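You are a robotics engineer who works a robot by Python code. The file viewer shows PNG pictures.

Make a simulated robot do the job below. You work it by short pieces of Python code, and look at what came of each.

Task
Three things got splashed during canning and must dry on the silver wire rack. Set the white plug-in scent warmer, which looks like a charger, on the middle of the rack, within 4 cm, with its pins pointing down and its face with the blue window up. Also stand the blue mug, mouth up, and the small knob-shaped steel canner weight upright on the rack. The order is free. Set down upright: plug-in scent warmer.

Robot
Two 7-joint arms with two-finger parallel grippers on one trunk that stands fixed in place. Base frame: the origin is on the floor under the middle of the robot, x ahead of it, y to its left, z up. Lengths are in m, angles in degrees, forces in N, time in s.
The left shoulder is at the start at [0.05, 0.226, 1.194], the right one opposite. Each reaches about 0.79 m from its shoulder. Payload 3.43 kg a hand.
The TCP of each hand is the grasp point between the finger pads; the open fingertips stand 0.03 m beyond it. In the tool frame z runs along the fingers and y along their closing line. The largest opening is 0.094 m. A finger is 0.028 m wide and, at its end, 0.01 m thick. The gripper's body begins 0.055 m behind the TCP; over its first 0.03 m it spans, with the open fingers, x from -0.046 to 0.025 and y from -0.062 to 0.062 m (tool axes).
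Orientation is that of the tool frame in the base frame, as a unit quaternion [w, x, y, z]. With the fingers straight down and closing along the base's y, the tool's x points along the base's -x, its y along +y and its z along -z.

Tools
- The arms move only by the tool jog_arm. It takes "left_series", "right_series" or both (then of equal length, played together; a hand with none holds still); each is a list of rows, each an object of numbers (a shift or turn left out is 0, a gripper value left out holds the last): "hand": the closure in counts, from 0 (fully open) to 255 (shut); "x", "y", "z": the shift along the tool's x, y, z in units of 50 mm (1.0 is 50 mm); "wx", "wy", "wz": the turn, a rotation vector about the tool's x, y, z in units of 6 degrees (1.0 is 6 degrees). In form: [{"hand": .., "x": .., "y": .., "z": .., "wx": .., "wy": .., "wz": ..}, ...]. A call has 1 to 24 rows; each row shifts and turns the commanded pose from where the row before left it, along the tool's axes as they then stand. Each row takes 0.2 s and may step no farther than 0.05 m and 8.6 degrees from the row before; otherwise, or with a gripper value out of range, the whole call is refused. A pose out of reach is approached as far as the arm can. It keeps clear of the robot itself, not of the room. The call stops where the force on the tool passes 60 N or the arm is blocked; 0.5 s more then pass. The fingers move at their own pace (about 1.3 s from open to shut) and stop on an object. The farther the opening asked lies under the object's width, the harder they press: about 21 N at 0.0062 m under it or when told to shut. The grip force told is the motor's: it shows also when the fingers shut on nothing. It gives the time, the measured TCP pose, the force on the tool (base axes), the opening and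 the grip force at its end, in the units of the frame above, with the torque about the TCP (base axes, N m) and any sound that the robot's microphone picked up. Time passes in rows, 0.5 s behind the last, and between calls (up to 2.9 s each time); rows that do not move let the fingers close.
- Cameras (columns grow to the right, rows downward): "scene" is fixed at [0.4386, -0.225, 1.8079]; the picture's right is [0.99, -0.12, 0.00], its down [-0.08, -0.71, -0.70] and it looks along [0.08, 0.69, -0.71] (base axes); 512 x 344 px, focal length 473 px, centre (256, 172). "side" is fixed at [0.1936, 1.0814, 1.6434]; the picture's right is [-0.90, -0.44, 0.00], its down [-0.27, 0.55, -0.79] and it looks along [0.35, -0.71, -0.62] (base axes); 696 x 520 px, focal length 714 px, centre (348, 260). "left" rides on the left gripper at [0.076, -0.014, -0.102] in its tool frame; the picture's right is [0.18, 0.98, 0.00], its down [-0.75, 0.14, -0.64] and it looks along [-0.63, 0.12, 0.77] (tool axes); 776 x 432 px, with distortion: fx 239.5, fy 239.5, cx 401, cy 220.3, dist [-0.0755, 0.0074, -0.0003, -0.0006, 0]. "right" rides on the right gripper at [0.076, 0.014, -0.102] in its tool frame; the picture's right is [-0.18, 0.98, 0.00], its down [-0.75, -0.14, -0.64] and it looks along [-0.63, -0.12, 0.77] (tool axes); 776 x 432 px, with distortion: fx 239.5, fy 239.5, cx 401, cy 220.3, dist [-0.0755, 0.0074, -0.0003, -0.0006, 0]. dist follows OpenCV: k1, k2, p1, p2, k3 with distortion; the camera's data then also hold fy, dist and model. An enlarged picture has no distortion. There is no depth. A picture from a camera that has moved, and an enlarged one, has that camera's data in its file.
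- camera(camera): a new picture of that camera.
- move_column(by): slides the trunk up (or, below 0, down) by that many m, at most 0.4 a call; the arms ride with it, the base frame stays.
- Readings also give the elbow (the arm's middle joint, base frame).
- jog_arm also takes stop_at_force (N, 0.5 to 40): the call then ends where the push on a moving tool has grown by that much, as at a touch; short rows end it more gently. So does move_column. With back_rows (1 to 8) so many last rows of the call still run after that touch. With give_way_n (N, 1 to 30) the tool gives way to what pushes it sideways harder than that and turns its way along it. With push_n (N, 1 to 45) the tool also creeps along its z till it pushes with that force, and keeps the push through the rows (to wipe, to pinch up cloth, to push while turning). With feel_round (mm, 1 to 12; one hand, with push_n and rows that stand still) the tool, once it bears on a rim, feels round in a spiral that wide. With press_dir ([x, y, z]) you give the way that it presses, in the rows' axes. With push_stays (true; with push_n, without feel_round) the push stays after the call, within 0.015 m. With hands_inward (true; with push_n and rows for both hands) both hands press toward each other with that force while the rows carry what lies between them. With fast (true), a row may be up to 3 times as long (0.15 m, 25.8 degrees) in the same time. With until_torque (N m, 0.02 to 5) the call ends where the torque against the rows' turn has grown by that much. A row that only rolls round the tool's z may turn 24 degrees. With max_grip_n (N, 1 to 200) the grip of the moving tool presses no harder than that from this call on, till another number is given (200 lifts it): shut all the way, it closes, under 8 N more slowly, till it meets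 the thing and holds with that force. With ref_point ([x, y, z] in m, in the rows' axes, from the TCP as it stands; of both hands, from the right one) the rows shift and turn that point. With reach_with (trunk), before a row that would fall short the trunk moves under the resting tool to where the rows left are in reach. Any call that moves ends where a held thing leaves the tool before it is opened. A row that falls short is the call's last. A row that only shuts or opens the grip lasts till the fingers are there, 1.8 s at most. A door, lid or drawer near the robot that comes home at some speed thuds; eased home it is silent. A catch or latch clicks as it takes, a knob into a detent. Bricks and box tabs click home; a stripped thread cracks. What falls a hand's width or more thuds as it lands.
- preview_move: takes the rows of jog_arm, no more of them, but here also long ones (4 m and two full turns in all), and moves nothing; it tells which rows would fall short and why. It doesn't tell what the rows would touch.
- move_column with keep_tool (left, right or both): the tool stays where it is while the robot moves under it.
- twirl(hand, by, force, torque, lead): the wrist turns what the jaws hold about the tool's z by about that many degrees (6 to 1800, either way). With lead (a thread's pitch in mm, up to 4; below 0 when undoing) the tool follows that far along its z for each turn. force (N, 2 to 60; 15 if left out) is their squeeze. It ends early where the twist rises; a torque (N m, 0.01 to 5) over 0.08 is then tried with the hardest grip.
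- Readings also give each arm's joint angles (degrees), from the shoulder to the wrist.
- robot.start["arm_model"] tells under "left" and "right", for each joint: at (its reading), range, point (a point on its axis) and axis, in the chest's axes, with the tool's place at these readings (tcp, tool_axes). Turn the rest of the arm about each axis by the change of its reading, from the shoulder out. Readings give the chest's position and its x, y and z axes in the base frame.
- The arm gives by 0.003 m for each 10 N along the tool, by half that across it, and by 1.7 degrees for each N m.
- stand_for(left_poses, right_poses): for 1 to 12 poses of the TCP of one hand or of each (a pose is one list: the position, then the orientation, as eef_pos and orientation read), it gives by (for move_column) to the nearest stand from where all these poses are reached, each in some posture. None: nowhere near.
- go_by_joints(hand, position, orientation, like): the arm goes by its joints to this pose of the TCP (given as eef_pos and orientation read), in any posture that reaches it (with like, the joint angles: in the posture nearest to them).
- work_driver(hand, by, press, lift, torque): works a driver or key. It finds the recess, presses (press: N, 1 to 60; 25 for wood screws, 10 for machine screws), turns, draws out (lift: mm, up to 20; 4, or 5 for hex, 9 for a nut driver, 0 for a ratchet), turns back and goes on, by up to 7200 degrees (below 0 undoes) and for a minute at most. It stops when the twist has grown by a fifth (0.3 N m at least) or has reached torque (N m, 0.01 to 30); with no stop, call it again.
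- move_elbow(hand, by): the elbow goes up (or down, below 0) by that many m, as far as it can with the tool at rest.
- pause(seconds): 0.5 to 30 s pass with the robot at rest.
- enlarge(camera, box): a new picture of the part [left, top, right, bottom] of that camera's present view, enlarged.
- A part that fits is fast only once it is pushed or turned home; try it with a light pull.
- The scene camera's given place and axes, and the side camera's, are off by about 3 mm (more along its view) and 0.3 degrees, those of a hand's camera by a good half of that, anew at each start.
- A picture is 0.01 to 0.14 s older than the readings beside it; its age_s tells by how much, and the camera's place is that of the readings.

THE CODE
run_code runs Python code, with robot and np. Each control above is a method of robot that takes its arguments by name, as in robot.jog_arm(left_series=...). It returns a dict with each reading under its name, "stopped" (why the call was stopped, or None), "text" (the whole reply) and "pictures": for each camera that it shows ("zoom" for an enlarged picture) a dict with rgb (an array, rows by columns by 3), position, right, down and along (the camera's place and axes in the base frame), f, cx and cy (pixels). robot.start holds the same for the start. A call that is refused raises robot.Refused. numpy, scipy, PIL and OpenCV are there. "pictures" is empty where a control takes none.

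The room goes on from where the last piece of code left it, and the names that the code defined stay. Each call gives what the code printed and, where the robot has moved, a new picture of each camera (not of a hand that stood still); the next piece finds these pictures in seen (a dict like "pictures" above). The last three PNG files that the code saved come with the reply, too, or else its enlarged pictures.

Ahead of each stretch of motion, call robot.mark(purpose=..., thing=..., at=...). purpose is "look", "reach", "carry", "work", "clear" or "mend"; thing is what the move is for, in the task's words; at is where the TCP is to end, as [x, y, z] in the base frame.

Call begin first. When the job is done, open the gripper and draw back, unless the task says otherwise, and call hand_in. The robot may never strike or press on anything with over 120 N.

Request:
begin()

```text
The code runs in /workdir/runs/start0.
time: 0.0
left_eef_pos: [0.1616, 0.5629, 1.1692]
left_orientation: [0.0, -0.001, 1.0, 0.0]
left_wrist_force: [0.2, -0.3, -0.4]
left_torque: [-0.02, -0.03, -0.06]
left_gripper_width: 0.094
left_finger_force: 0.0
left_joint angles: [107.2, 15.7, 66.3, 106.3, 68.4, 102.6, 52.1]
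left_elbow: [0.3224, 0.3257, 1.2849]
right_eef_pos: [0.3429, 0.0548, 1.1507]
right_orientation: [0.0, 0.0, 1.0, 0.0]
right_wrist_force: [0.1, 0.8, -0.3]
right_torque: [0.0, 0.03, 0.0]
right_gripper_width: 0.0941
right_finger_force: 0.1
right_joint angles: [111.3, 6.2, -84.3, 95.8, -68.0, 95.4, -88.3]
right_elbow: [0.3338, -0.2388, 1.3058]
trunk travel left (down, up): [-0.221, 0.045]
chest position: [-0.0004, -0.0002, 1.1942]
chest axes: [[1.0, 0.0004, 0.0], [-0.0004, 1.0, 0.0], [0.0, 0.0, 1.0]]
at 0 s; pictures: scene, right, left, side
```

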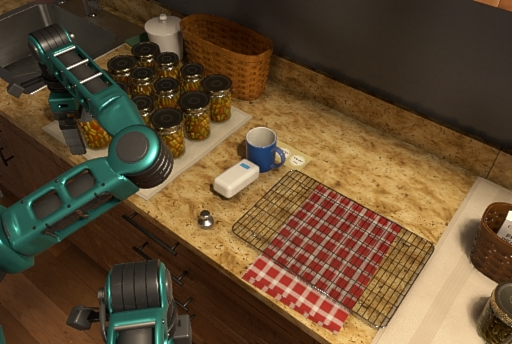

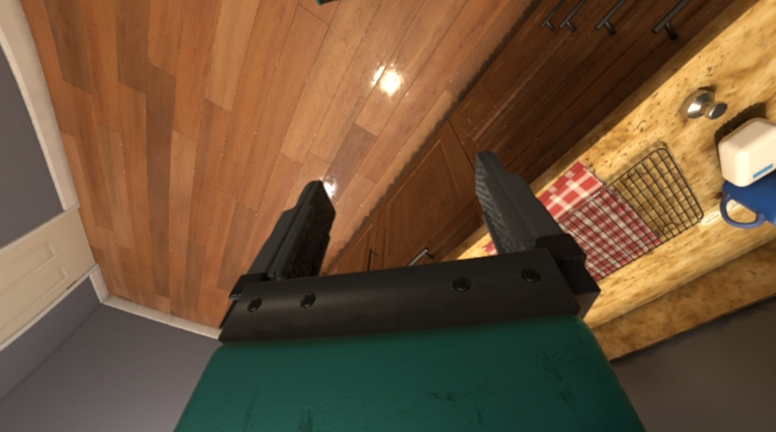

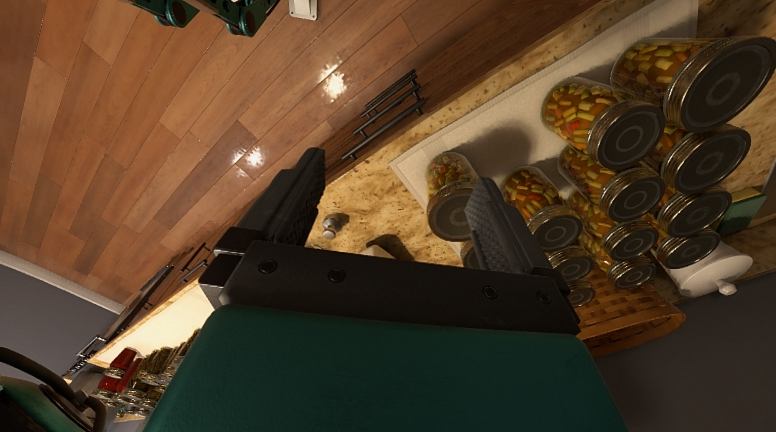

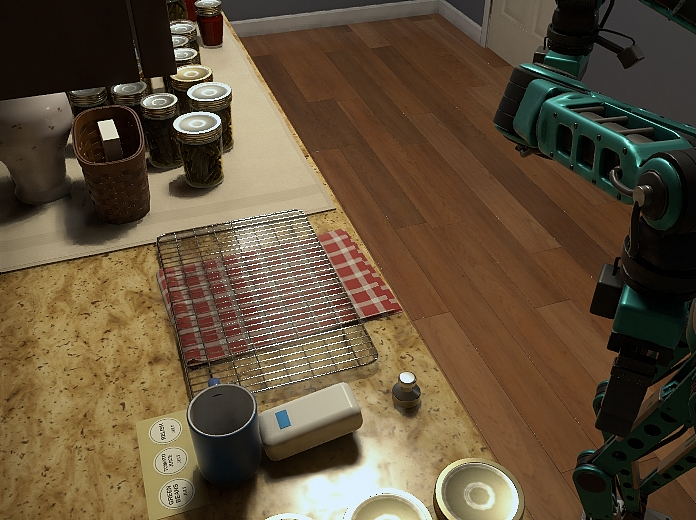

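```python
import numpy as np
from PIL import Image
S=robot.start
print({k:(v if k not in('pictures','text') else '...') for k,v in S.items()})
for k,v in S['pictures'].items(): print(k,{a:b for a,b in v.items() if a!='rgb'})
z1=robot.enlarge(camera='scene',box=[185,115,305,235])
z2=robot.enlarge(camera='side',box=[170,350,440,500])
z3=robot.enlarge(camera='right',box=[656,70,776,240])
for z in (z1,z2,z3):
    v=z['pictures']['zoom'];print(v['rgb'].shape,{a:b for a,b in v.items() if a!='rgb'})
```

```text
{'stopped': None, 'text': '...', 'time': 0.0, 'left_eef_pos': [0.1616, 0.5629, 1.1692], 'left_orientation': [0.0, -0.001, 1.0, 0.0], 'left_wrist_force': [0.2, -0.3, -0.4], 'left_torque': [-0.02, -0.03, -0.06], 'left_gripper_width': 0.094, 'left_finger_force': 0.0, 'left_joint angles': [107.2, 15.7, 66.3, 106.3, 68.4, 102.6, 52.1], 'left_elbow': [0.3224, 0.3257, 1.2849], 'right_eef_pos': [0.3429, 0.0548, 1.1507], 'right_orientation': [0.0, 0.0, 1.0, 0.0], 'right_wrist_force': [0.1, 0.8, -0.3], 'right_torque': [0.0, 0.03, 0.0], 'right_gripper_width': 0.0941, 'right_finger_force': 0.1, 'right_joint angles': [111.3, 6.2, -84.3, 95.8, -68.0, 95.4, -88.3], 'right_elbow': [0.3338, -0.2388, 1.3058], 'trunk travel left (down, up)': [-0.221, 0.045], 'chest position': [-0.0004, -0.0002, 1.1942], 'chest axes': [[1.0, 0.0004, 0.0], [-0.0004, 1.0, 0.0], [0.0, 0.0, 1.0]], 'pictures': '...', 'arm_model': {'left': {'at': [107.21, 15.7, 66.31, 106.3, 68.36, 102.56, 52.1], 'range': [[-66.0, 170.0], [-23.0, 147.0], [-147.0, 147.0], [2.0, 144.0], [-164.0, 164.0], [-115.0, 115.0], [-172.0, 172.0]], 'point': [[0.05, 0.1612, 0.0], [0.05, 0.2256, 0.0], [0.1338, 0.2503, 0.026], [0.3223, 0.3254, 0.0927], [0.2815, 0.4081, 0.1205], [0.1617, 0.562, 0.1641], [0.1617, 0.5621, 0.1091]], 'axis': [[0.0,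 -1.0, 0.0], [-0.2959, 0.0, 0.9552], [-0.9196, -0.2706, -0.2849], [-0.1671, -0.3867, 0.9069], [0.5993, -0.7703, -0.218], [-0.7893, -0.614, -0.0007], [-0.0002, -0.0008, 1.0]], 'slides': [False, False, False, False, False, False, False], 'tcp': [0.1618, 0.5622, -0.0259], 'tool_axes': [[-1.0, 0.0003, -0.0002], [0.0003, 1.0, 0.0008], [0.0002, 0.0008, -1.0]]}, 'right': {'at': [111.31, 6.17, -84.27, 95.81, -67.99, 95.39, -88.27], 'range': [[-66.0, 170.0], [-23.0, 147.0], [-147.0, 147.0], [2.0, 144.0], [-164.0, 164.0], [-115.0, 115.0], [-172.0, 172.0]], 'point': [[0.05, -0.1612, 0.0], [0.05, -0.2256, 0.0], [0.1344, -0.2354, 0.0329], [0.3327, -0.2385, 0.1124], [0.3483, -0.145, 0.1288], [0.3421, 0.0539, 0.1477], [0.3421, 0.054, 0.0927]], 'axis': [[0.0, -1.0, 0.0], [0.3634, 0.0, -0.9316], [0.9262, -0.1074, 0.3613], [-0.3716, -0.0992, 0.9231], [-0.0308, 0.995, 0.0946], [-0.9995, -0.031, 0.0002], [-0.0003, 0.0006, -1.0]], 'slides': [False, False, False, False, False, False, False], 'tcp': [0.3421, 0.0541, -0.0423], 'tool_axes': [[-1.0, -0.0009, 0.0003], [-0.0009, 1.0, 0.0006], [-0.0003, 0.0006, -1.0]]}}}
scene {'position': array([ 0.4386, -0.225 ,  1.8079]), 'right': array([ 0.993 , -0.1181,  0.    ]), 'down': array([-0.0845, -0.71  , -0.6991]), 'along': array([ 0.0826,  0.6942, -0.715 ]), 'f': 472.6, 'cx': 256.0, 'cy': 172.0, 'age_s': 0.057}
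right {'position': array([0.2655, 0.0687, 1.2535]), 'right': array([0.183 , 0.9831, 0.    ]), 'down': array([ 0.7527, -0.1401,  0.6432]), 'along': array([ 0.6323, -0.1177, -0.7657]), 'f': 239.5, 'cx': 401.0, 'cy': 220.3, 'fy': 239.5, 'dist': array([-0.0755,  0.0074, -0.0003, -0.0006,  0.    ]), 'model': 'radial', 'age_s': 0.04}
left {'position': array([0.0855, 0.5476, 1.2719]), 'right': array([-1.839e-01,  9.830e-01,  7.000e-04]), 'down': array([0.7545, 0.1407, 0.6412]), 'along': array([ 0.6301,  0.1184, -0.7675]), 'f': 239.5, 'cx': 401.0, 'cy': 220.3, 'fy': 239.5, 'dist': array([-0.0755,  0.0074, -0.0003, -0.0006,  0.    ]), 'model': 'radial', 'age_s': 0.027}
side {'position': array([0.1936, 1.0814, 1.6434]), 'right': array([-0.8984, -0.4392,  0.    ]), 'down': array([-0.2706,  0.5535, -0.7877]), 'along': array([ 0.346 , -0.7077, -0.6161]), 'f': 714.3, 'cx': 348.0, 'cy': 260.0, 'age_s': 0.089}
(344, 512, 3) {'position': array([ 0.4386, -0.225 ,  1.8079]), 'right': array([ 0.993 , -0.1181,  0.    ]), 'down': array([-0.0845, -0.71  , -0.6991]), 'along': array([ 0.0826,  0.6942, -0.715 ]), 'f': 1354.7, 'cx': 287.5, 'cy': 163.4, 'age_s': 0.057}
(520, 696, 3) {'position': array([0.1936, 1.0814, 1.6434]), 'right': array([-0.8984, -0.4392,  0.    ]), 'down': array([-0.2706,  0.5535, -0.7877]), 'along': array([ 0.346 , -0.7077, -0.6161]), 'f': 1841.4, 'cx': 458.8, 'cy': -150.2, 'age_s': 0.089}
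(436, 776, 3) {'position': array([0.2655, 0.0687, 1.2535]), 'right': array([0.183 , 0.9831, 0.    ]), 'down': array([ 0.7527, -0.1401,  0.6432]), 'along': array([ 0.6323, -0.1177, -0.7657]), 'f': 498.4, 'cx': -261.3, 'cy': 385.4, 'age_s': 0.04}
at 0 s; pictures: 002_zoom.png, 003_zoom.png, 004_zoom.png
```

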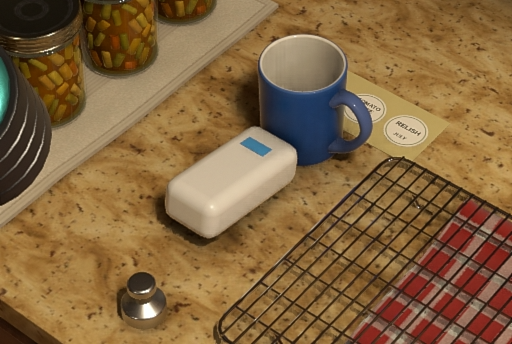

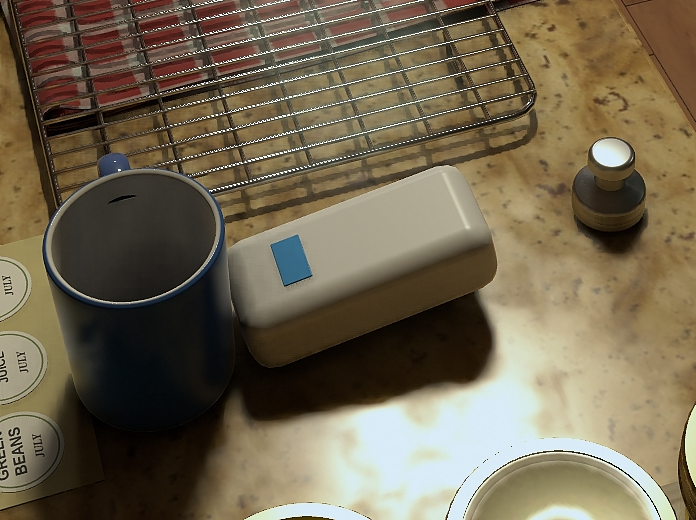

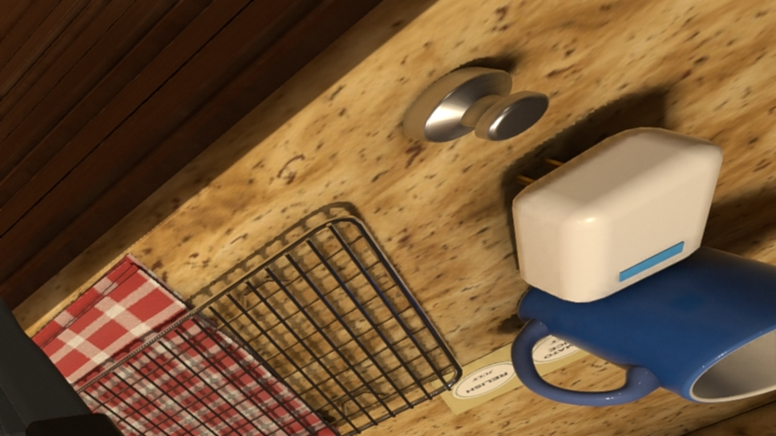

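```python
import cv2
def zoom(cam,box,name=None,scale=1):
    v=robot.enlarge(camera=cam,box=box)['pictures']['zoom']
    if name:
        im=Image.fromarray(v['rgb'])
        if scale!=1: im=im.resize((int(im.width*scale),int(im.height*scale)),Image.LANCZOS)
        im.save(name)
    return v
def ray(v,u,w):
    x=(u-v['cx'])/v['f']; y=(w-v['cy'])/v.get('fy',v['f'])
    if 'dist' in v:
        K=np.array([[v['f'],0,v['cx']],[0,v.get('fy',v['f']),v['cy']],[0,0,1]])
        p=cv2.undistortPointsIter(np.array([[[u,w]]],float),K,np.array(v['dist']),None,None,(3,100,1e-9))[0,0]; x,y=p
    d=np.array(v['along'])+x*np.array(v['right'])+y*np.array(v['down'])
    return np.array(v['position']),d/np.linalg.norm(d)
def onz(v,u,w,z):
    o,d=ray(v,u,w); return o+d*(z-o[2])/d[2]
def tri(*obs):
    A=np.zeros((3,3));b=np.zeros(3);R=[]
    for v,u,w in obs:
        o,d=ray(v,u,w);M=np.eye(3)-np.outer(d,d);A+=M;b+=M@o;R.append((o,M))
    p=np.linalg.solve(A,b)
    return p,[round(float(np.linalg.norm(M@(p-o))),4) for o,M in R]
def proj(v,p):
    q=np.array(p)-np.array(v['position'])
    z=q@np.array(v['along']);x=q@np.array(v['right'])/z;y=q@np.array(v['down'])/z
    if 'dist' in v:
        k1,k2,p1,p2,k3=v['dist'];r=x*x+y*y;f=1+k1*r+k2*r*r+k3*r**3
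        x,y=x*f+2*p1*x*y+p2*(r+2*x*x),y*f+p1*(r+2*y*y)+2*p2*x*y
    return np.stack([v['cx']+v['f']*x,v['cy']+v.get('fy',v['f'])*y],-1)
np.set_printoptions(precision=4,suppress=True)
Z1,Z2,Z3=[z['pictures']['zoom'] for z in(z1,z2,z3)]
print('knob top',tri((Z1,141,283),(Z2,611,153),(Z3,518,117)))
print('blue window',tri((Z1,255,147),(Z2,292,260),(Z3,651,262)))
print('mug rim c',tri((Z1,303,64),(Z2,134,237)))
A1=zoom('scene',[222,160,442,335],'a1.png',2)
A2=zoom('side',[145,200,410,400],'a2.png',2)
A3=zoom('right',[700,100,776,200],'a3.png',1.5)
```

```text
knob top (array([0.404 , 0.4784, 0.9536]), [0.0041, 0.0007, 0.0041])
blue window (array([0.5105, 0.6136, 0.9632]), [0.0036, 0.0014, 0.0036])
mug rim c (array([0.5569, 0.6666, 1.0125]), [0.0018, 0.0018])
at 0 s; pictures: a1.png, a2.png, a3.png
```

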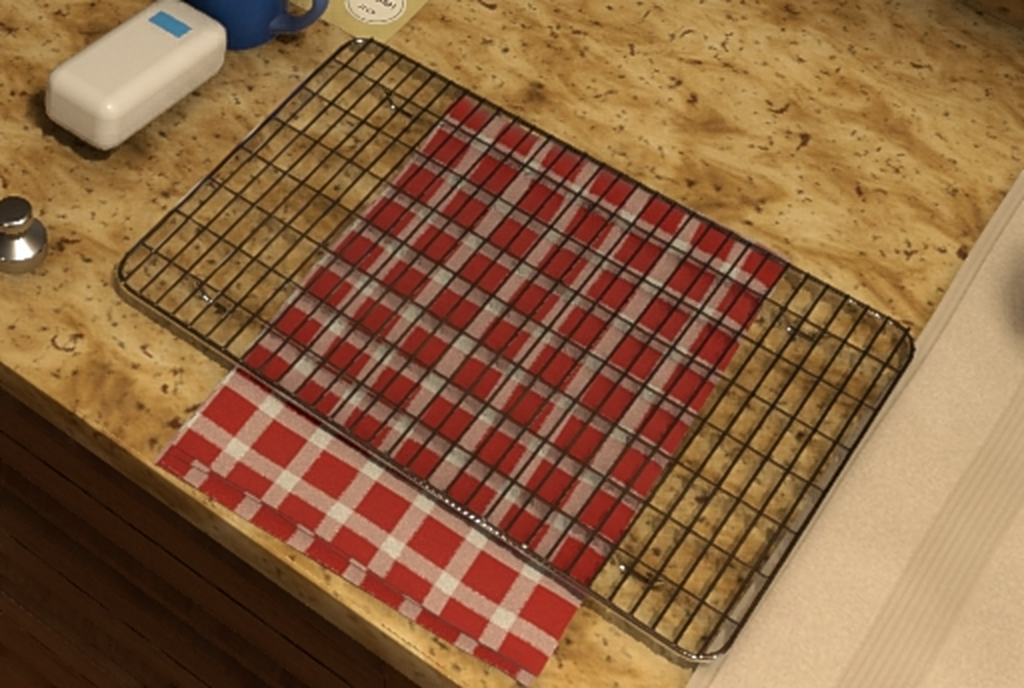

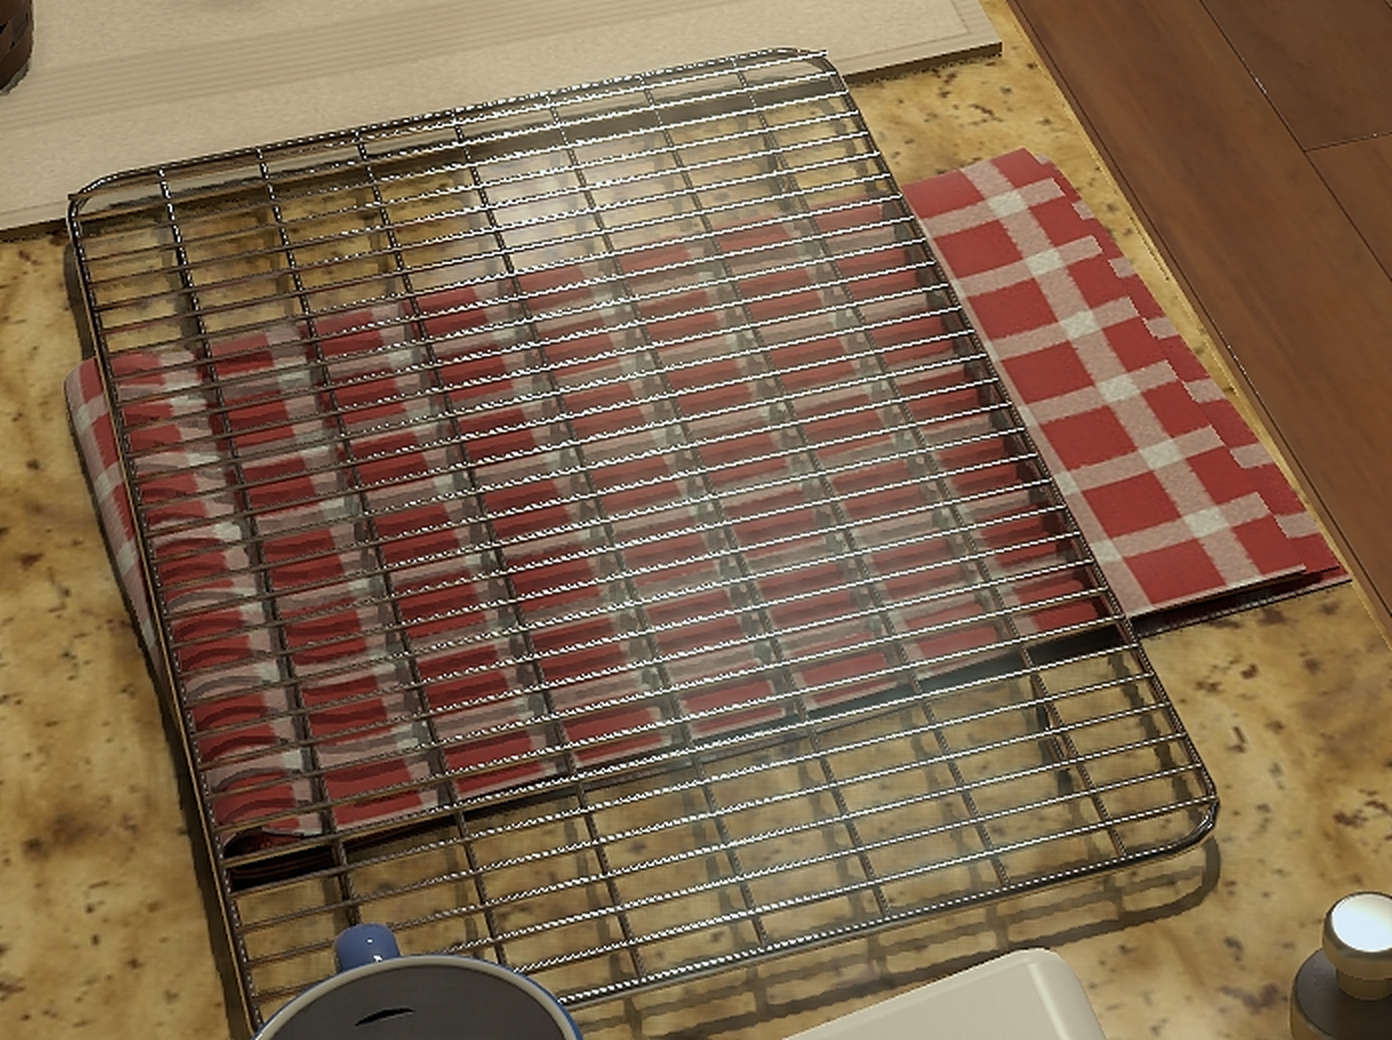

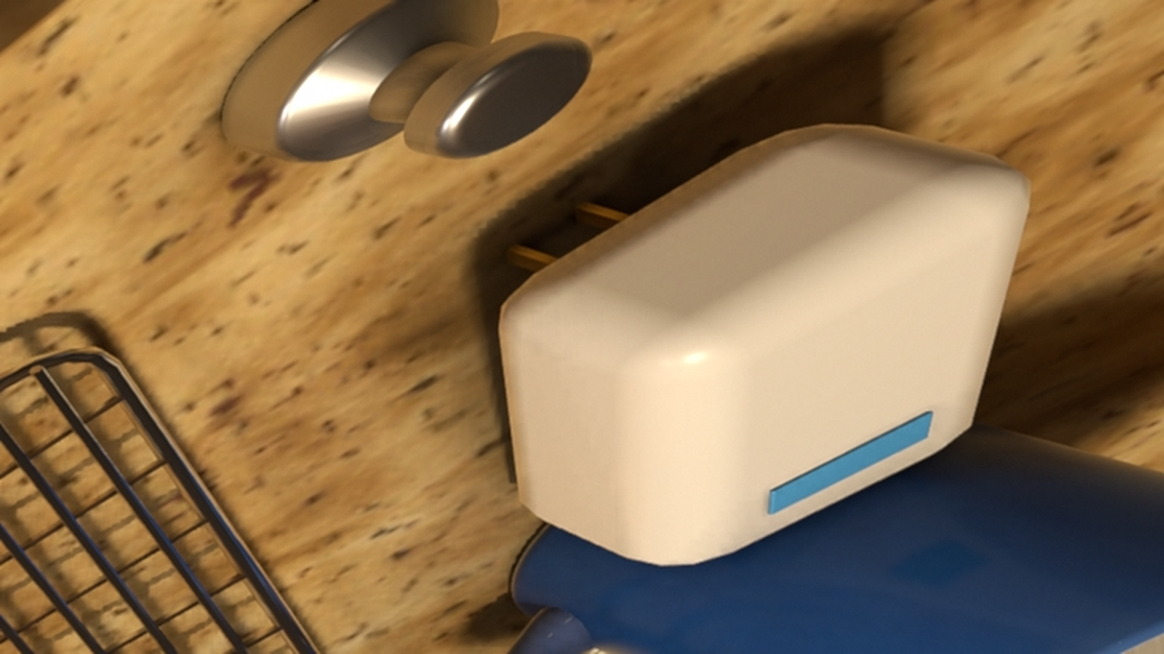

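```python
print('towel corner',tri((A1,157/2,463/2),(A2,1350/2,577/2),(Z3,128,256)))
print('towel corner2',tri((A1,536/2,689/2),(A2,1045/2,152/2)))
print('rack corner near left',tri((A1,120/2,275/2),(A2,1209/2,833/2),(Z3,348,219)))
print('rack corner near right',tri((A1,703/2,659/2),(A2,815/2,57/2)))
print('rack corner far right',tri((A1,912/2,338/2),(A2,82/2,192/2)))
print('rack corner far left',tri((A1,362/2,39/2),(Z3,460,374)))
def rect(v,c,ang,z,w,h,res):
    e1=np.array([np.cos(ang),np.sin(ang),0]);e2=np.array([-np.sin(ang),np.cos(ang),0])
    a=(np.arange(int(w/res))-int(w/res)/2)*res;b=-(np.arange(int(h/res))-int(h/res)/2)*res
    P=np.array([c[0],c[1],z])+a[None,:,None]*e1+b[:,None,None]*e2
    uv=proj(v,P).astype(np.float32)
    return cv2.remap(v['rgb'],uv[...,0]-0.5,uv[...,1]-0.5,cv2.INTER_CUBIC)
B1=zoom('side',[250,370,380,470],'a1.png',2)
B2=zoom('scene',[205,120,295,205],'a2.png',2)
B3=zoom('side',[378,362,438,418],'a3.png',1)
```

```text
towel corner (array([0.4735, 0.3213, 0.9166]), [0.0041, 0.0018, 0.0045])
towel corner2 (array([0.6466, 0.1726, 0.9184]), [0.0021, 0.0021])
rack corner near left (array([0.4635, 0.4448, 0.9296]), [0.0022, 0.0019, 0.0028])
rack corner near right (array([0.732 , 0.1731, 0.9309]), [0.0003, 0.0003])
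rack corner far right (array([0.908 , 0.3467, 0.9319]), [0.0011, 0.0011])
rack corner far left (array([0.6421, 0.6312, 0.9196]), [0.0018, 0.0018])
at 0 s; pictures: a1.png, a2.png, a3.png
```

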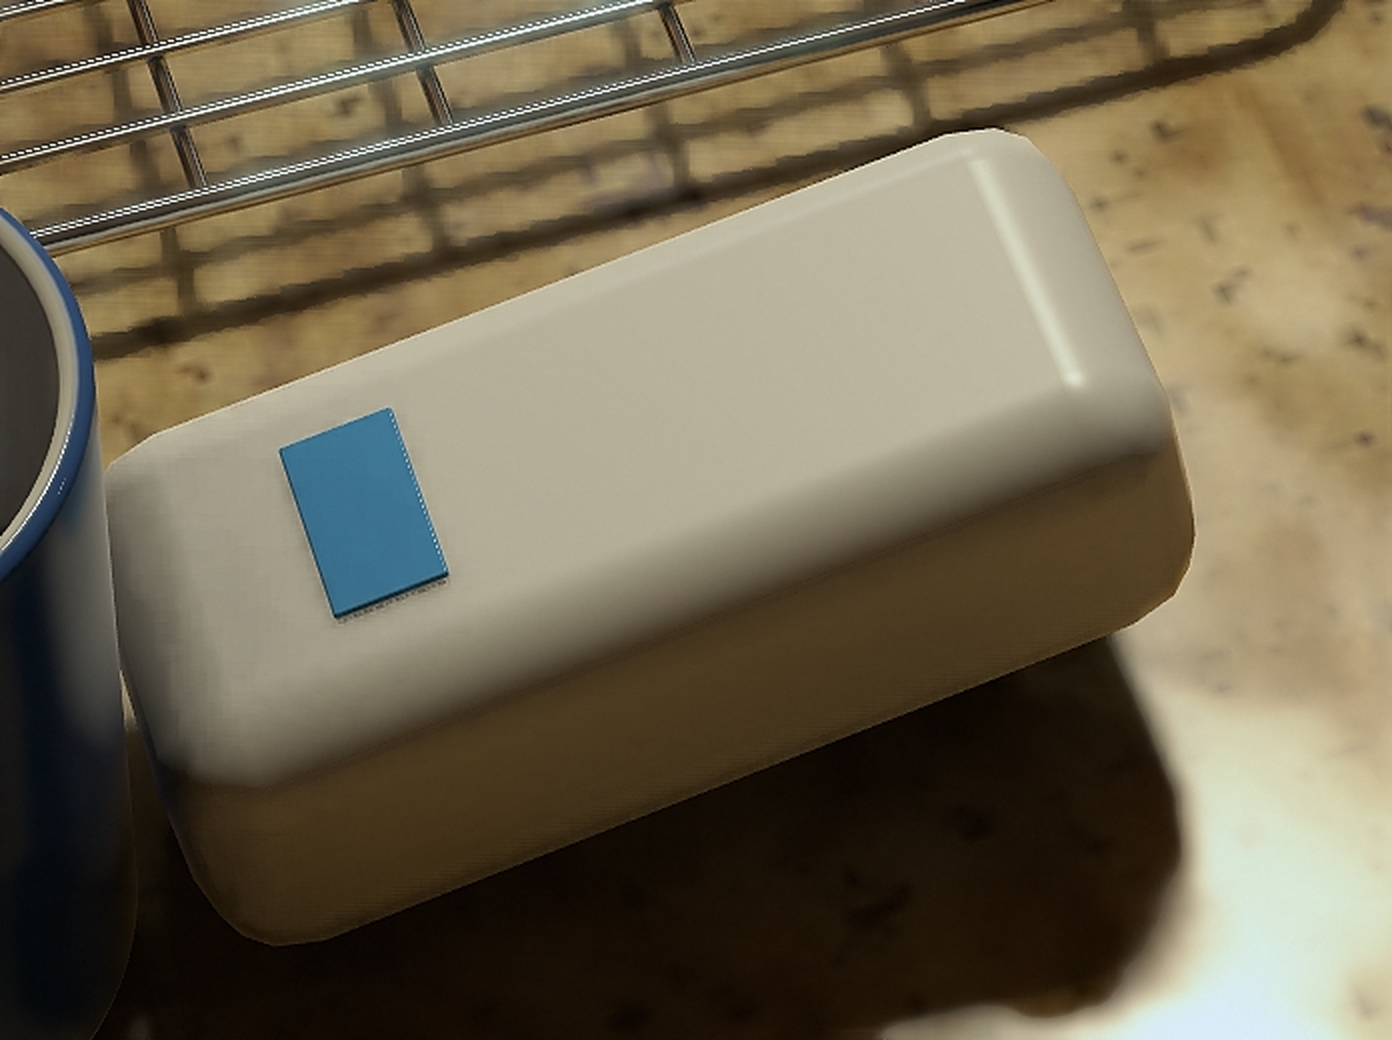

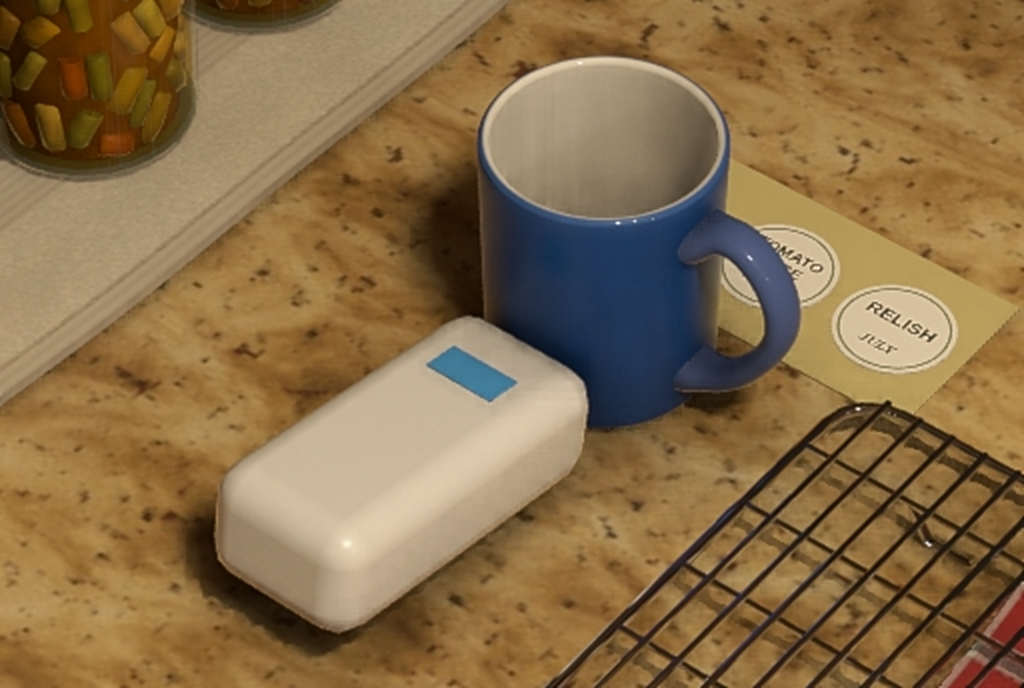

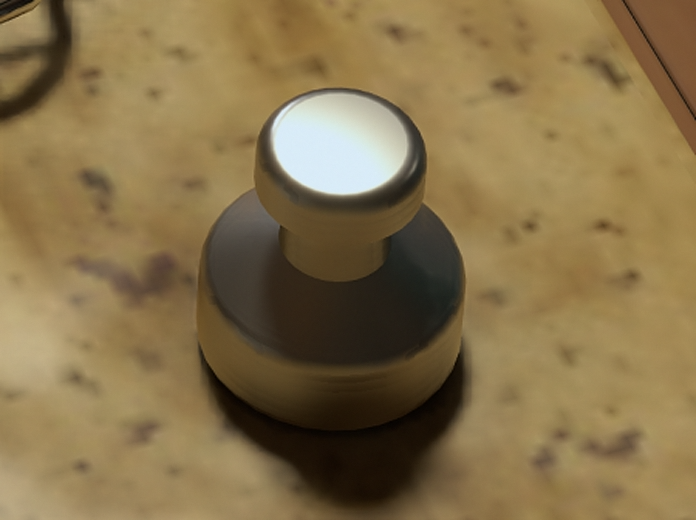

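```python
cams={k:{a:b for a,b in v.items()} for k,v in S['pictures'].items()}
def tiles(cam,boxes):
    return [zoom(cam,b) for b in boxes]
T={}
T['scene']=tiles('scene',[[x,y,x+150,y+101] for x in(130,240,350) for y in (80,160,243)])
T['side']=tiles('side',[[x,y,x+240,y+180] for x in(60,280) for y in (190,340)])
T['right']=tiles('right',[[600,20,776,120],[600,100,776,200],[580,170,776,280],[500,130,676,230]])
T['left']=tiles('left',[[300,130,500,270]])
def rectm(vs,c,ang,z,w,h,res):
    out=None
    for v in vs:
        r=rect(v,c,ang,z,w,h,res)
        m=rect({**v,'rgb':np.full(v['rgb'].shape[:2],255,np.uint8)},c,ang,z,w,h,res)
        m=cv2.erode(m,np.ones((5,5)))>250
        if out is None: out=np.zeros_like(r)
        out[m]=r[m]
    return out
ang=np.radians(-45);C0=[0.58,0.48]
RR={k:rectm(T[k],C0,ang,0.914,0.8,0.5,0.0006) for k in T}
Image.fromarray(RR['scene']).save('a1.png');Image.fromarray(RR['side']).save('a2.png');Image.fromarray(np.vstack([RR['right'],RR['left']])).save('a3.png')
```

```text
at 0 s; pictures: a1.png, a2.png, a3.png
```

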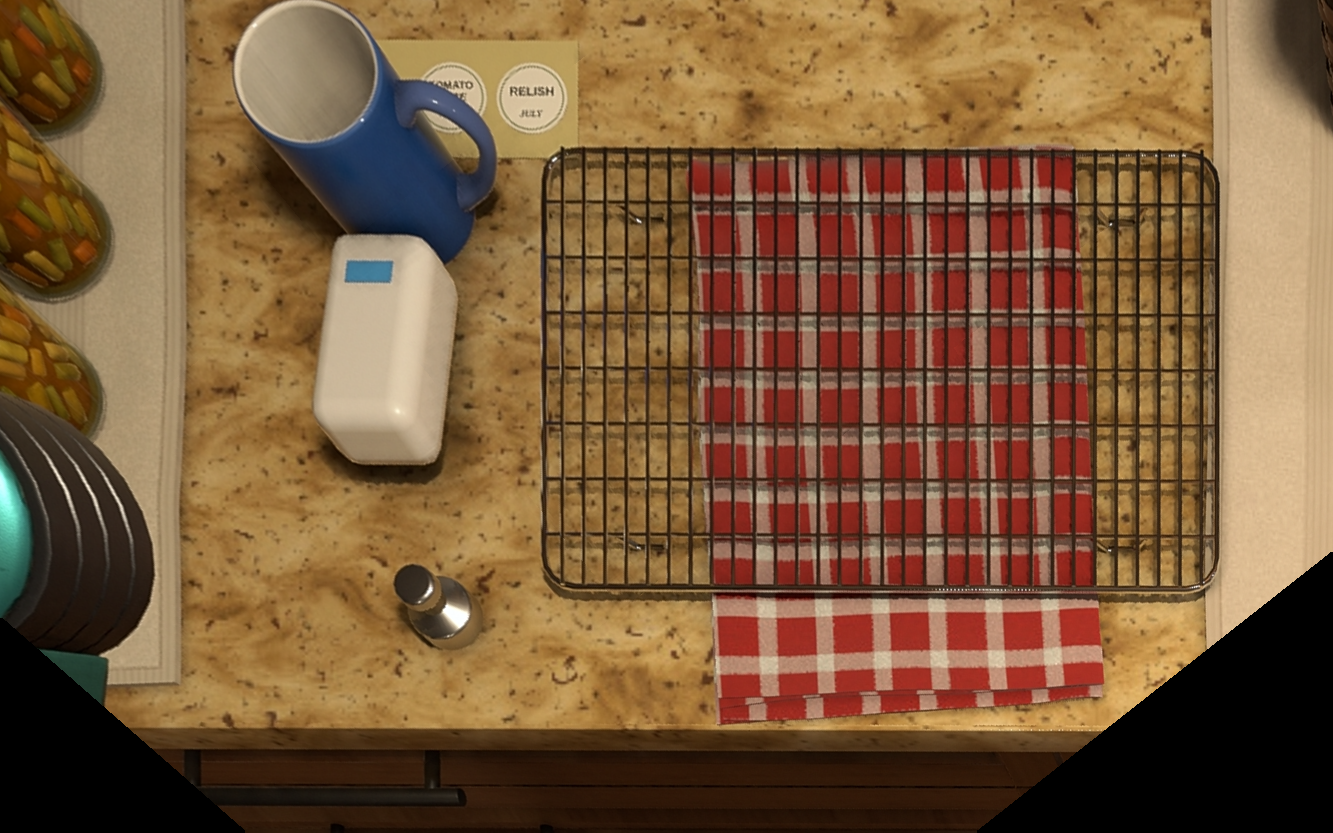

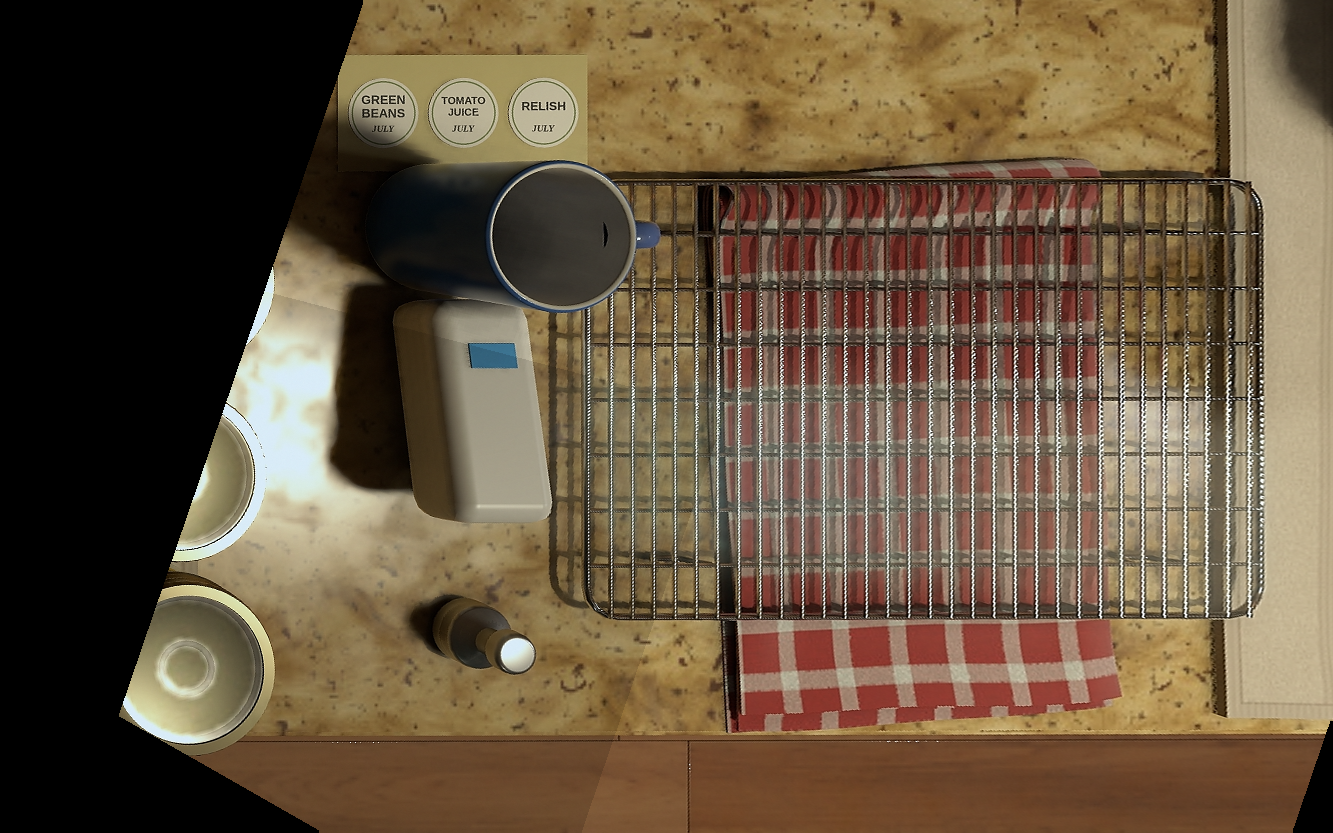

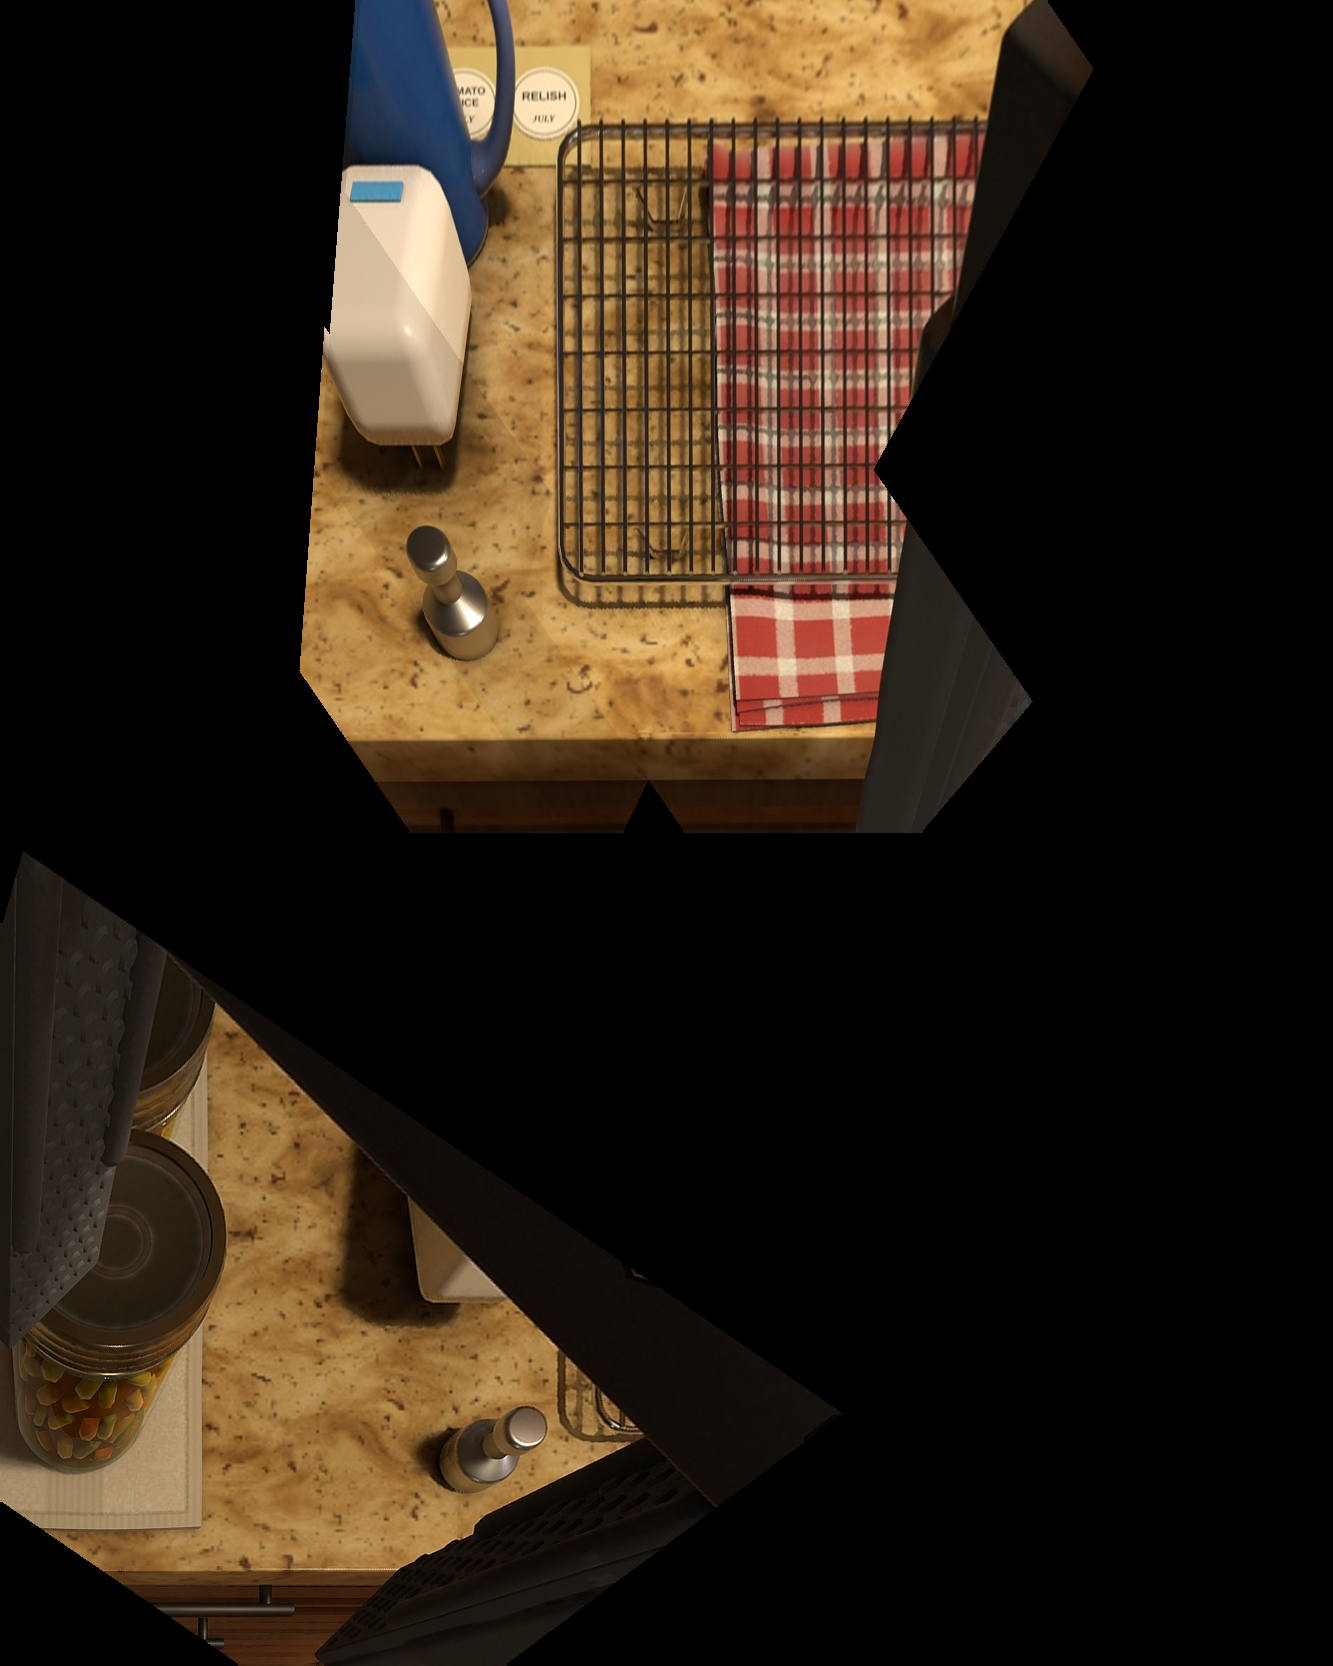

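```python
from scipy.spatial.transform import Rotation as Rot
from scipy.optimize import least_squares
EU=np.array([1,-1,0])/np.sqrt(2);EV=np.array([1,1,0])/np.sqrt(2);EZ=np.array([0,0,1.])
M=np.array([EU,EV,EZ])
def uvz(p): return np.array(p)@M.T
def xyz(p): return np.array(p)@M
def hp(im):
    g=np.log(cv2.cvtColor(im,cv2.COLOR_RGB2GRAY).astype(np.float32)+10)
    return cv2.GaussianBlur(g,(0,0),1.5)-cv2.GaussianBlur(g,(0,0),8)
def match(a,b,pts,r=28,s=30,thr=0.6):
    A,B=hp(a),hp(b);out=[]
    for x,y in pts:
        if x-r-s<0 or y-r-s<0 or x+r+s>=a.shape[1] or y+r+s>=a.shape[0]: continue
        if (a[y-r:y+r,x-r:x+r].sum(2)==0).any(): continue
        m=cv2.matchTemplate(B[y-r-s:y+r+s+1,x-r-s:x+r+s+1],A[y-r:y+r+1,x-r:x+r+1],cv2.TM_CCOEFF_NORMED)
        _,mx,_,(i,j)=cv2.minMaxLoc(m)
        if mx<thr or i in(0,2*s) or j in (0,2*s): continue
        if (b[y+j-s-r:y+j-s+r,x+i-s-r:x+i-s+r].sum(2)==0).any(): continue
        dx=.5*(m[j,i-1]-m[j,i+1])/(m[j,i-1]-2*mx+m[j,i+1]);dy=.5*(m[j-1,i]-m[j+1,i])/(m[j-1,i]-2*mx+m[j+1,i])
        out.append((x,y,x+i-s+dx,y+j-s+dy,mx))
    return np.array(out)
pts=[(x,y) for x in range(620,1180,50) for y in (60,105)]+[(x,y) for x in range(220,300,35) for y in range(180,700,45)]+[(x,y) for x in range(330,380,35) for y in range(520,700,40)]+[(x,y) for x in range(520,690,40) for y in (645,690)]+[(410,690),(460,690),(530,95),(500,350),(495,430),(490,510),(430,520)]
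def px2w(x,y,c=C0,z=0.914,w=0.8,h=0.5,res=0.0006):
    return np.array([c[0],c[1],z])+(x-int(w/res)/2)*res*EU-(y-int(h/res)/2)*res*EV
def pin(v): return {k:x for k,x in v.items() if k not in('dist','fy')}
OB=[]
for k in('side','right','left'):
    m=match(RR['scene'],RR[k],pts)
    d=m[:,2:4]-m[:,:2];ok=np.linalg.norm(d-np.median(d,0),axis=1)<9;m=m[ok]
    print(k,len(m),np.median(d,0))
    for r in m: OB.append(('scene',proj(pin(cams['scene']),px2w(*r[:2])),k,proj(pin(cams[k]),px2w(*r[2:4]))))
def corr(v,x):
    B=np.array([v['right'],v['down'],v['along']]).T
    U,_,Vt=np.linalg.svd(B);B=U@Vt
    B2=B@Rot.from_rotvec(x[3:]).as_matrix()
    return {**v,'position':np.array(v['position'])+B@x[:3],'right':B2[:,0],'down':B2[:,1],'along':B2[:,2]}
names=['scene','side','right','left']
sig={'scene':np.r_[.003,.003,.005,[np.radians(.3)]*3],'side':np.r_[.003,.003,.005,[np.radians(.3)]*3],'right':np.r_[.0018,.0018,.0025,[np.radians(.18)]*3],'left':np.r_[.0018,.0018,.0025,[np.radians(.18)]*3]}
def res(x):
    cs={k:corr(pin(cams[k]),x[6*i:6*i+6]) for i,k in enumerate(names)}
    r=[(onz(cs[a],*p,x[-1])-onz(cs[b],*q,x[-1]))[:2]/0.0004 for a,p,b,q in OB]
    return np.concatenate(r+[x[6*i:6*i+6]/sig[k] for i,k in enumerate(names)])
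sol=least_squares(res,np.r_[np.zeros(24),0.914],x_scale=0.003)
print(sol.x[:24].reshape(4,6),sol.x[-1],np.sqrt(np.mean(sol.fun[:-24]**2))*0.4,np.sqrt(np.diag(np.linalg.inv(sol.jac.T@sol.jac)))[-1])
CO={k:sol.x[6*i:6*i+6] for i,k in enumerate(names)};H=sol.x[-1]
cs,cd,cr=lambda v:corr(v,CO['scene']),lambda v:corr(v,CO['side']),lambda v:corr(v,CO['right'])
def t(n,*o):
    p,e=tri(*o);print(n,p,uvz(p),e);return uvz(p)
t('knob top',(cs(Z1),141,283),(cd(B3),339,143),(cr(A3),517/1.5,102/1.5))
w1=t('win far right',(cd(B1),280/2,449/2),(cs(B2),518/2,380/2))
w2=t('win near right',(cd(B1),390/2,408/2),(cs(B2),491/2,401/2),(cr(A3),772/1.5,489/1.5))
w3=t('win near left',(cd(B1),448/2,571/2),(cs(B2),427/2,364/2),(cr(A3),933/1.5,412/1.5))
w4=t('win far left',(cd(B1),335/2,614/2),(cs(B2),455/2,345/2))
t('mug rim c',(cs(B2),604/2,138/2),(cd(Z2),134,237))
t('rack corner near left',(cs(A1),120/2,275/2),(cd(A2),1209/2,833/2),(cr(Z3),348,219))
print('pins',uvz(onz(cr(A3),510/1.5,253/1.5,H)),uvz(onz(cr(A3),579/1.5,210/1.5,H)))
```

```text
side 49 [7.2607 9.4208]
right 30 [14.7239  9.1922]
left 36 [16.8832 10.3178]
[[ 0.0014  0.0023 -0.0027 -0.0044 -0.0003 -0.0036]
 [-0.0004 -0.0026  0.001  -0.      0.0012  0.0002]
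 [ 0.0015 -0.0003 -0.0012  0.0032 -0.0026  0.0006]
 [-0.0001 -0.0008  0.0003  0.0013  0.0002 -0.0025]] 0.9146988929342633 0.19579836409388768 0.001950014979066712
knob top [0.4041 0.4737 0.9538] [-0.0492  0.6207  0.9538] [0.0005, 0.0006, 0.0003]
win far right [0.5248 0.6053 0.9615] [-0.0569  0.7991  0.9615] [0.0001, 0.0001]
win near right [0.5152 0.5957 0.963 ] [-0.0569  0.7855  0.963 ] [0.0003, 0.0004, 0.0006]
win near left [0.4972 0.6137 0.9634] [-0.0824  0.7855  0.9634] [0.0001, 0.0002, 0.0003]
win far left [0.5069 0.6232 0.9613] [-0.0822  0.7991  0.9613] [0.0001, 0.0001]
mug rim c [0.5582 0.6612 1.0093] [-0.0728  0.8623  1.0093] [0.0002, 0.0002]
rack corner near left [0.4633 0.4405 0.929 ] [0.0161 0.6391 0.929 ] [0.0019, 0.0008, 0.002]
pins [-0.0636  0.7184  0.9147] [-0.0763  0.7182  0.9147]
at 0 s; pictures: none, as the robot has not moved
```

```python
from scipy.spatial import ConvexHull
sil=[(cd(B1),np.array([(300,379),(600,264),(900,152),(990,128),(1040,145),(1080,210),(1150,360),(1180,450),(1195,535),(1175,595),(1100,636),(800,753),(500,870),(280,945),(215,912),(160,790),(150,438)])/2),
(cs(B2),np.array([(250,453),(350,386),(440,328),(474,316),(520,340),(570,369),(588,400),(580,455),(540,495),(450,559),(375,613),(340,631),(290,609),(235,577),(216,540),(222,482)])/2),
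(cr(A3),np.array([(560,260),(650,204),(740,150),(830,124),(900,132),(1000,160),(1030,190),(1003,310),(970,428),(870,484),(740,548),(670,565),(580,540),(519,495),(508,400),(502,312)])/1.5)]
def boxR(x): return Rot.from_euler('ZX',[x[3],x[4]]).as_matrix()
def sdist(x,o,d):
    R=boxR(x);o=(uvz(o)-x[:3])@R;d=uvz(d)@R
    t0=-o@d;ts=t0+np.linspace(-.09,.09,1801);P=o+ts[:,None]*d
    q=np.abs(P)-(x[5:8]/2-x[8]);return (np.linalg.norm(np.maximum(q,0),axis=1)+np.minimum(q.max(1),0)-x[8]).min()
def rs(x): return [sdist(x,*ray(v,*p))*1000 for v,P in sil for p in P]
s=least_squares(rs,[-.07,.76,.947,0,-.15,.055,.115,.04,.01],x_scale=[.01,.01,.01,.1,.1,.01,.01,.01,.01]);WB=s.x
print(WB,np.degrees(WB[3:5]),np.std(s.fun))
for p in([-0.0636,0.7184,0.9147],[-0.0763,0.7182,0.9147],w1,w2,w3,w4): print((np.array(p)-WB[:3])@boxR(WB))
# rack
def prof(v,z,axis,lo,hi,a,b,res=0.0001):
    s_=np.arange(lo,hi,res);o=np.linspace(a,b,120)
    P=np.zeros((len(o),len(s_),3));P[...,2]=z
    P[...,axis]=s_[None];P[...,1-axis]=o[:,None]
    uv=proj(v,xyz(P)).astype(np.float32)
    im=cv2.remap(v['rgb'],uv[...,0]-0.5,uv[...,1]-0.5,cv2.INTER_CUBIC).astype(float)
    return s_,im
c=xyz([0.21,0.76,0])
R1=rectm([cs(v) for v in T['scene']],c,ang,0.931,0.45,0.3,0.0003);R2=rectm([cd(A2)],c,ang,0.931,0.45,0.3,0.0003);R3=rectm([cr(v) for v in T['right']],c,ang,0.931,0.45,0.3,0.0003)
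for i,r in enumerate((R1,R2,R3)): Image.fromarray(r).save(f'a{i+1}.png')
```

```text
[-0.0697  0.759   0.9458 -0.0041 -0.1699  0.0572  0.1244  0.0418  0.0116] [-0.2327 -9.7329] 0.22278795456597555
[ 0.0063 -0.0348 -0.0375]
[-0.0064 -0.035  -0.0375]
[0.0126 0.0369 0.0223]
[0.0127 0.0232 0.0214]
[-0.0128  0.023   0.0219]
[-0.0127  0.0368  0.022 ]
at 0 s; pictures: a1.png, a2.png, a3.png
```

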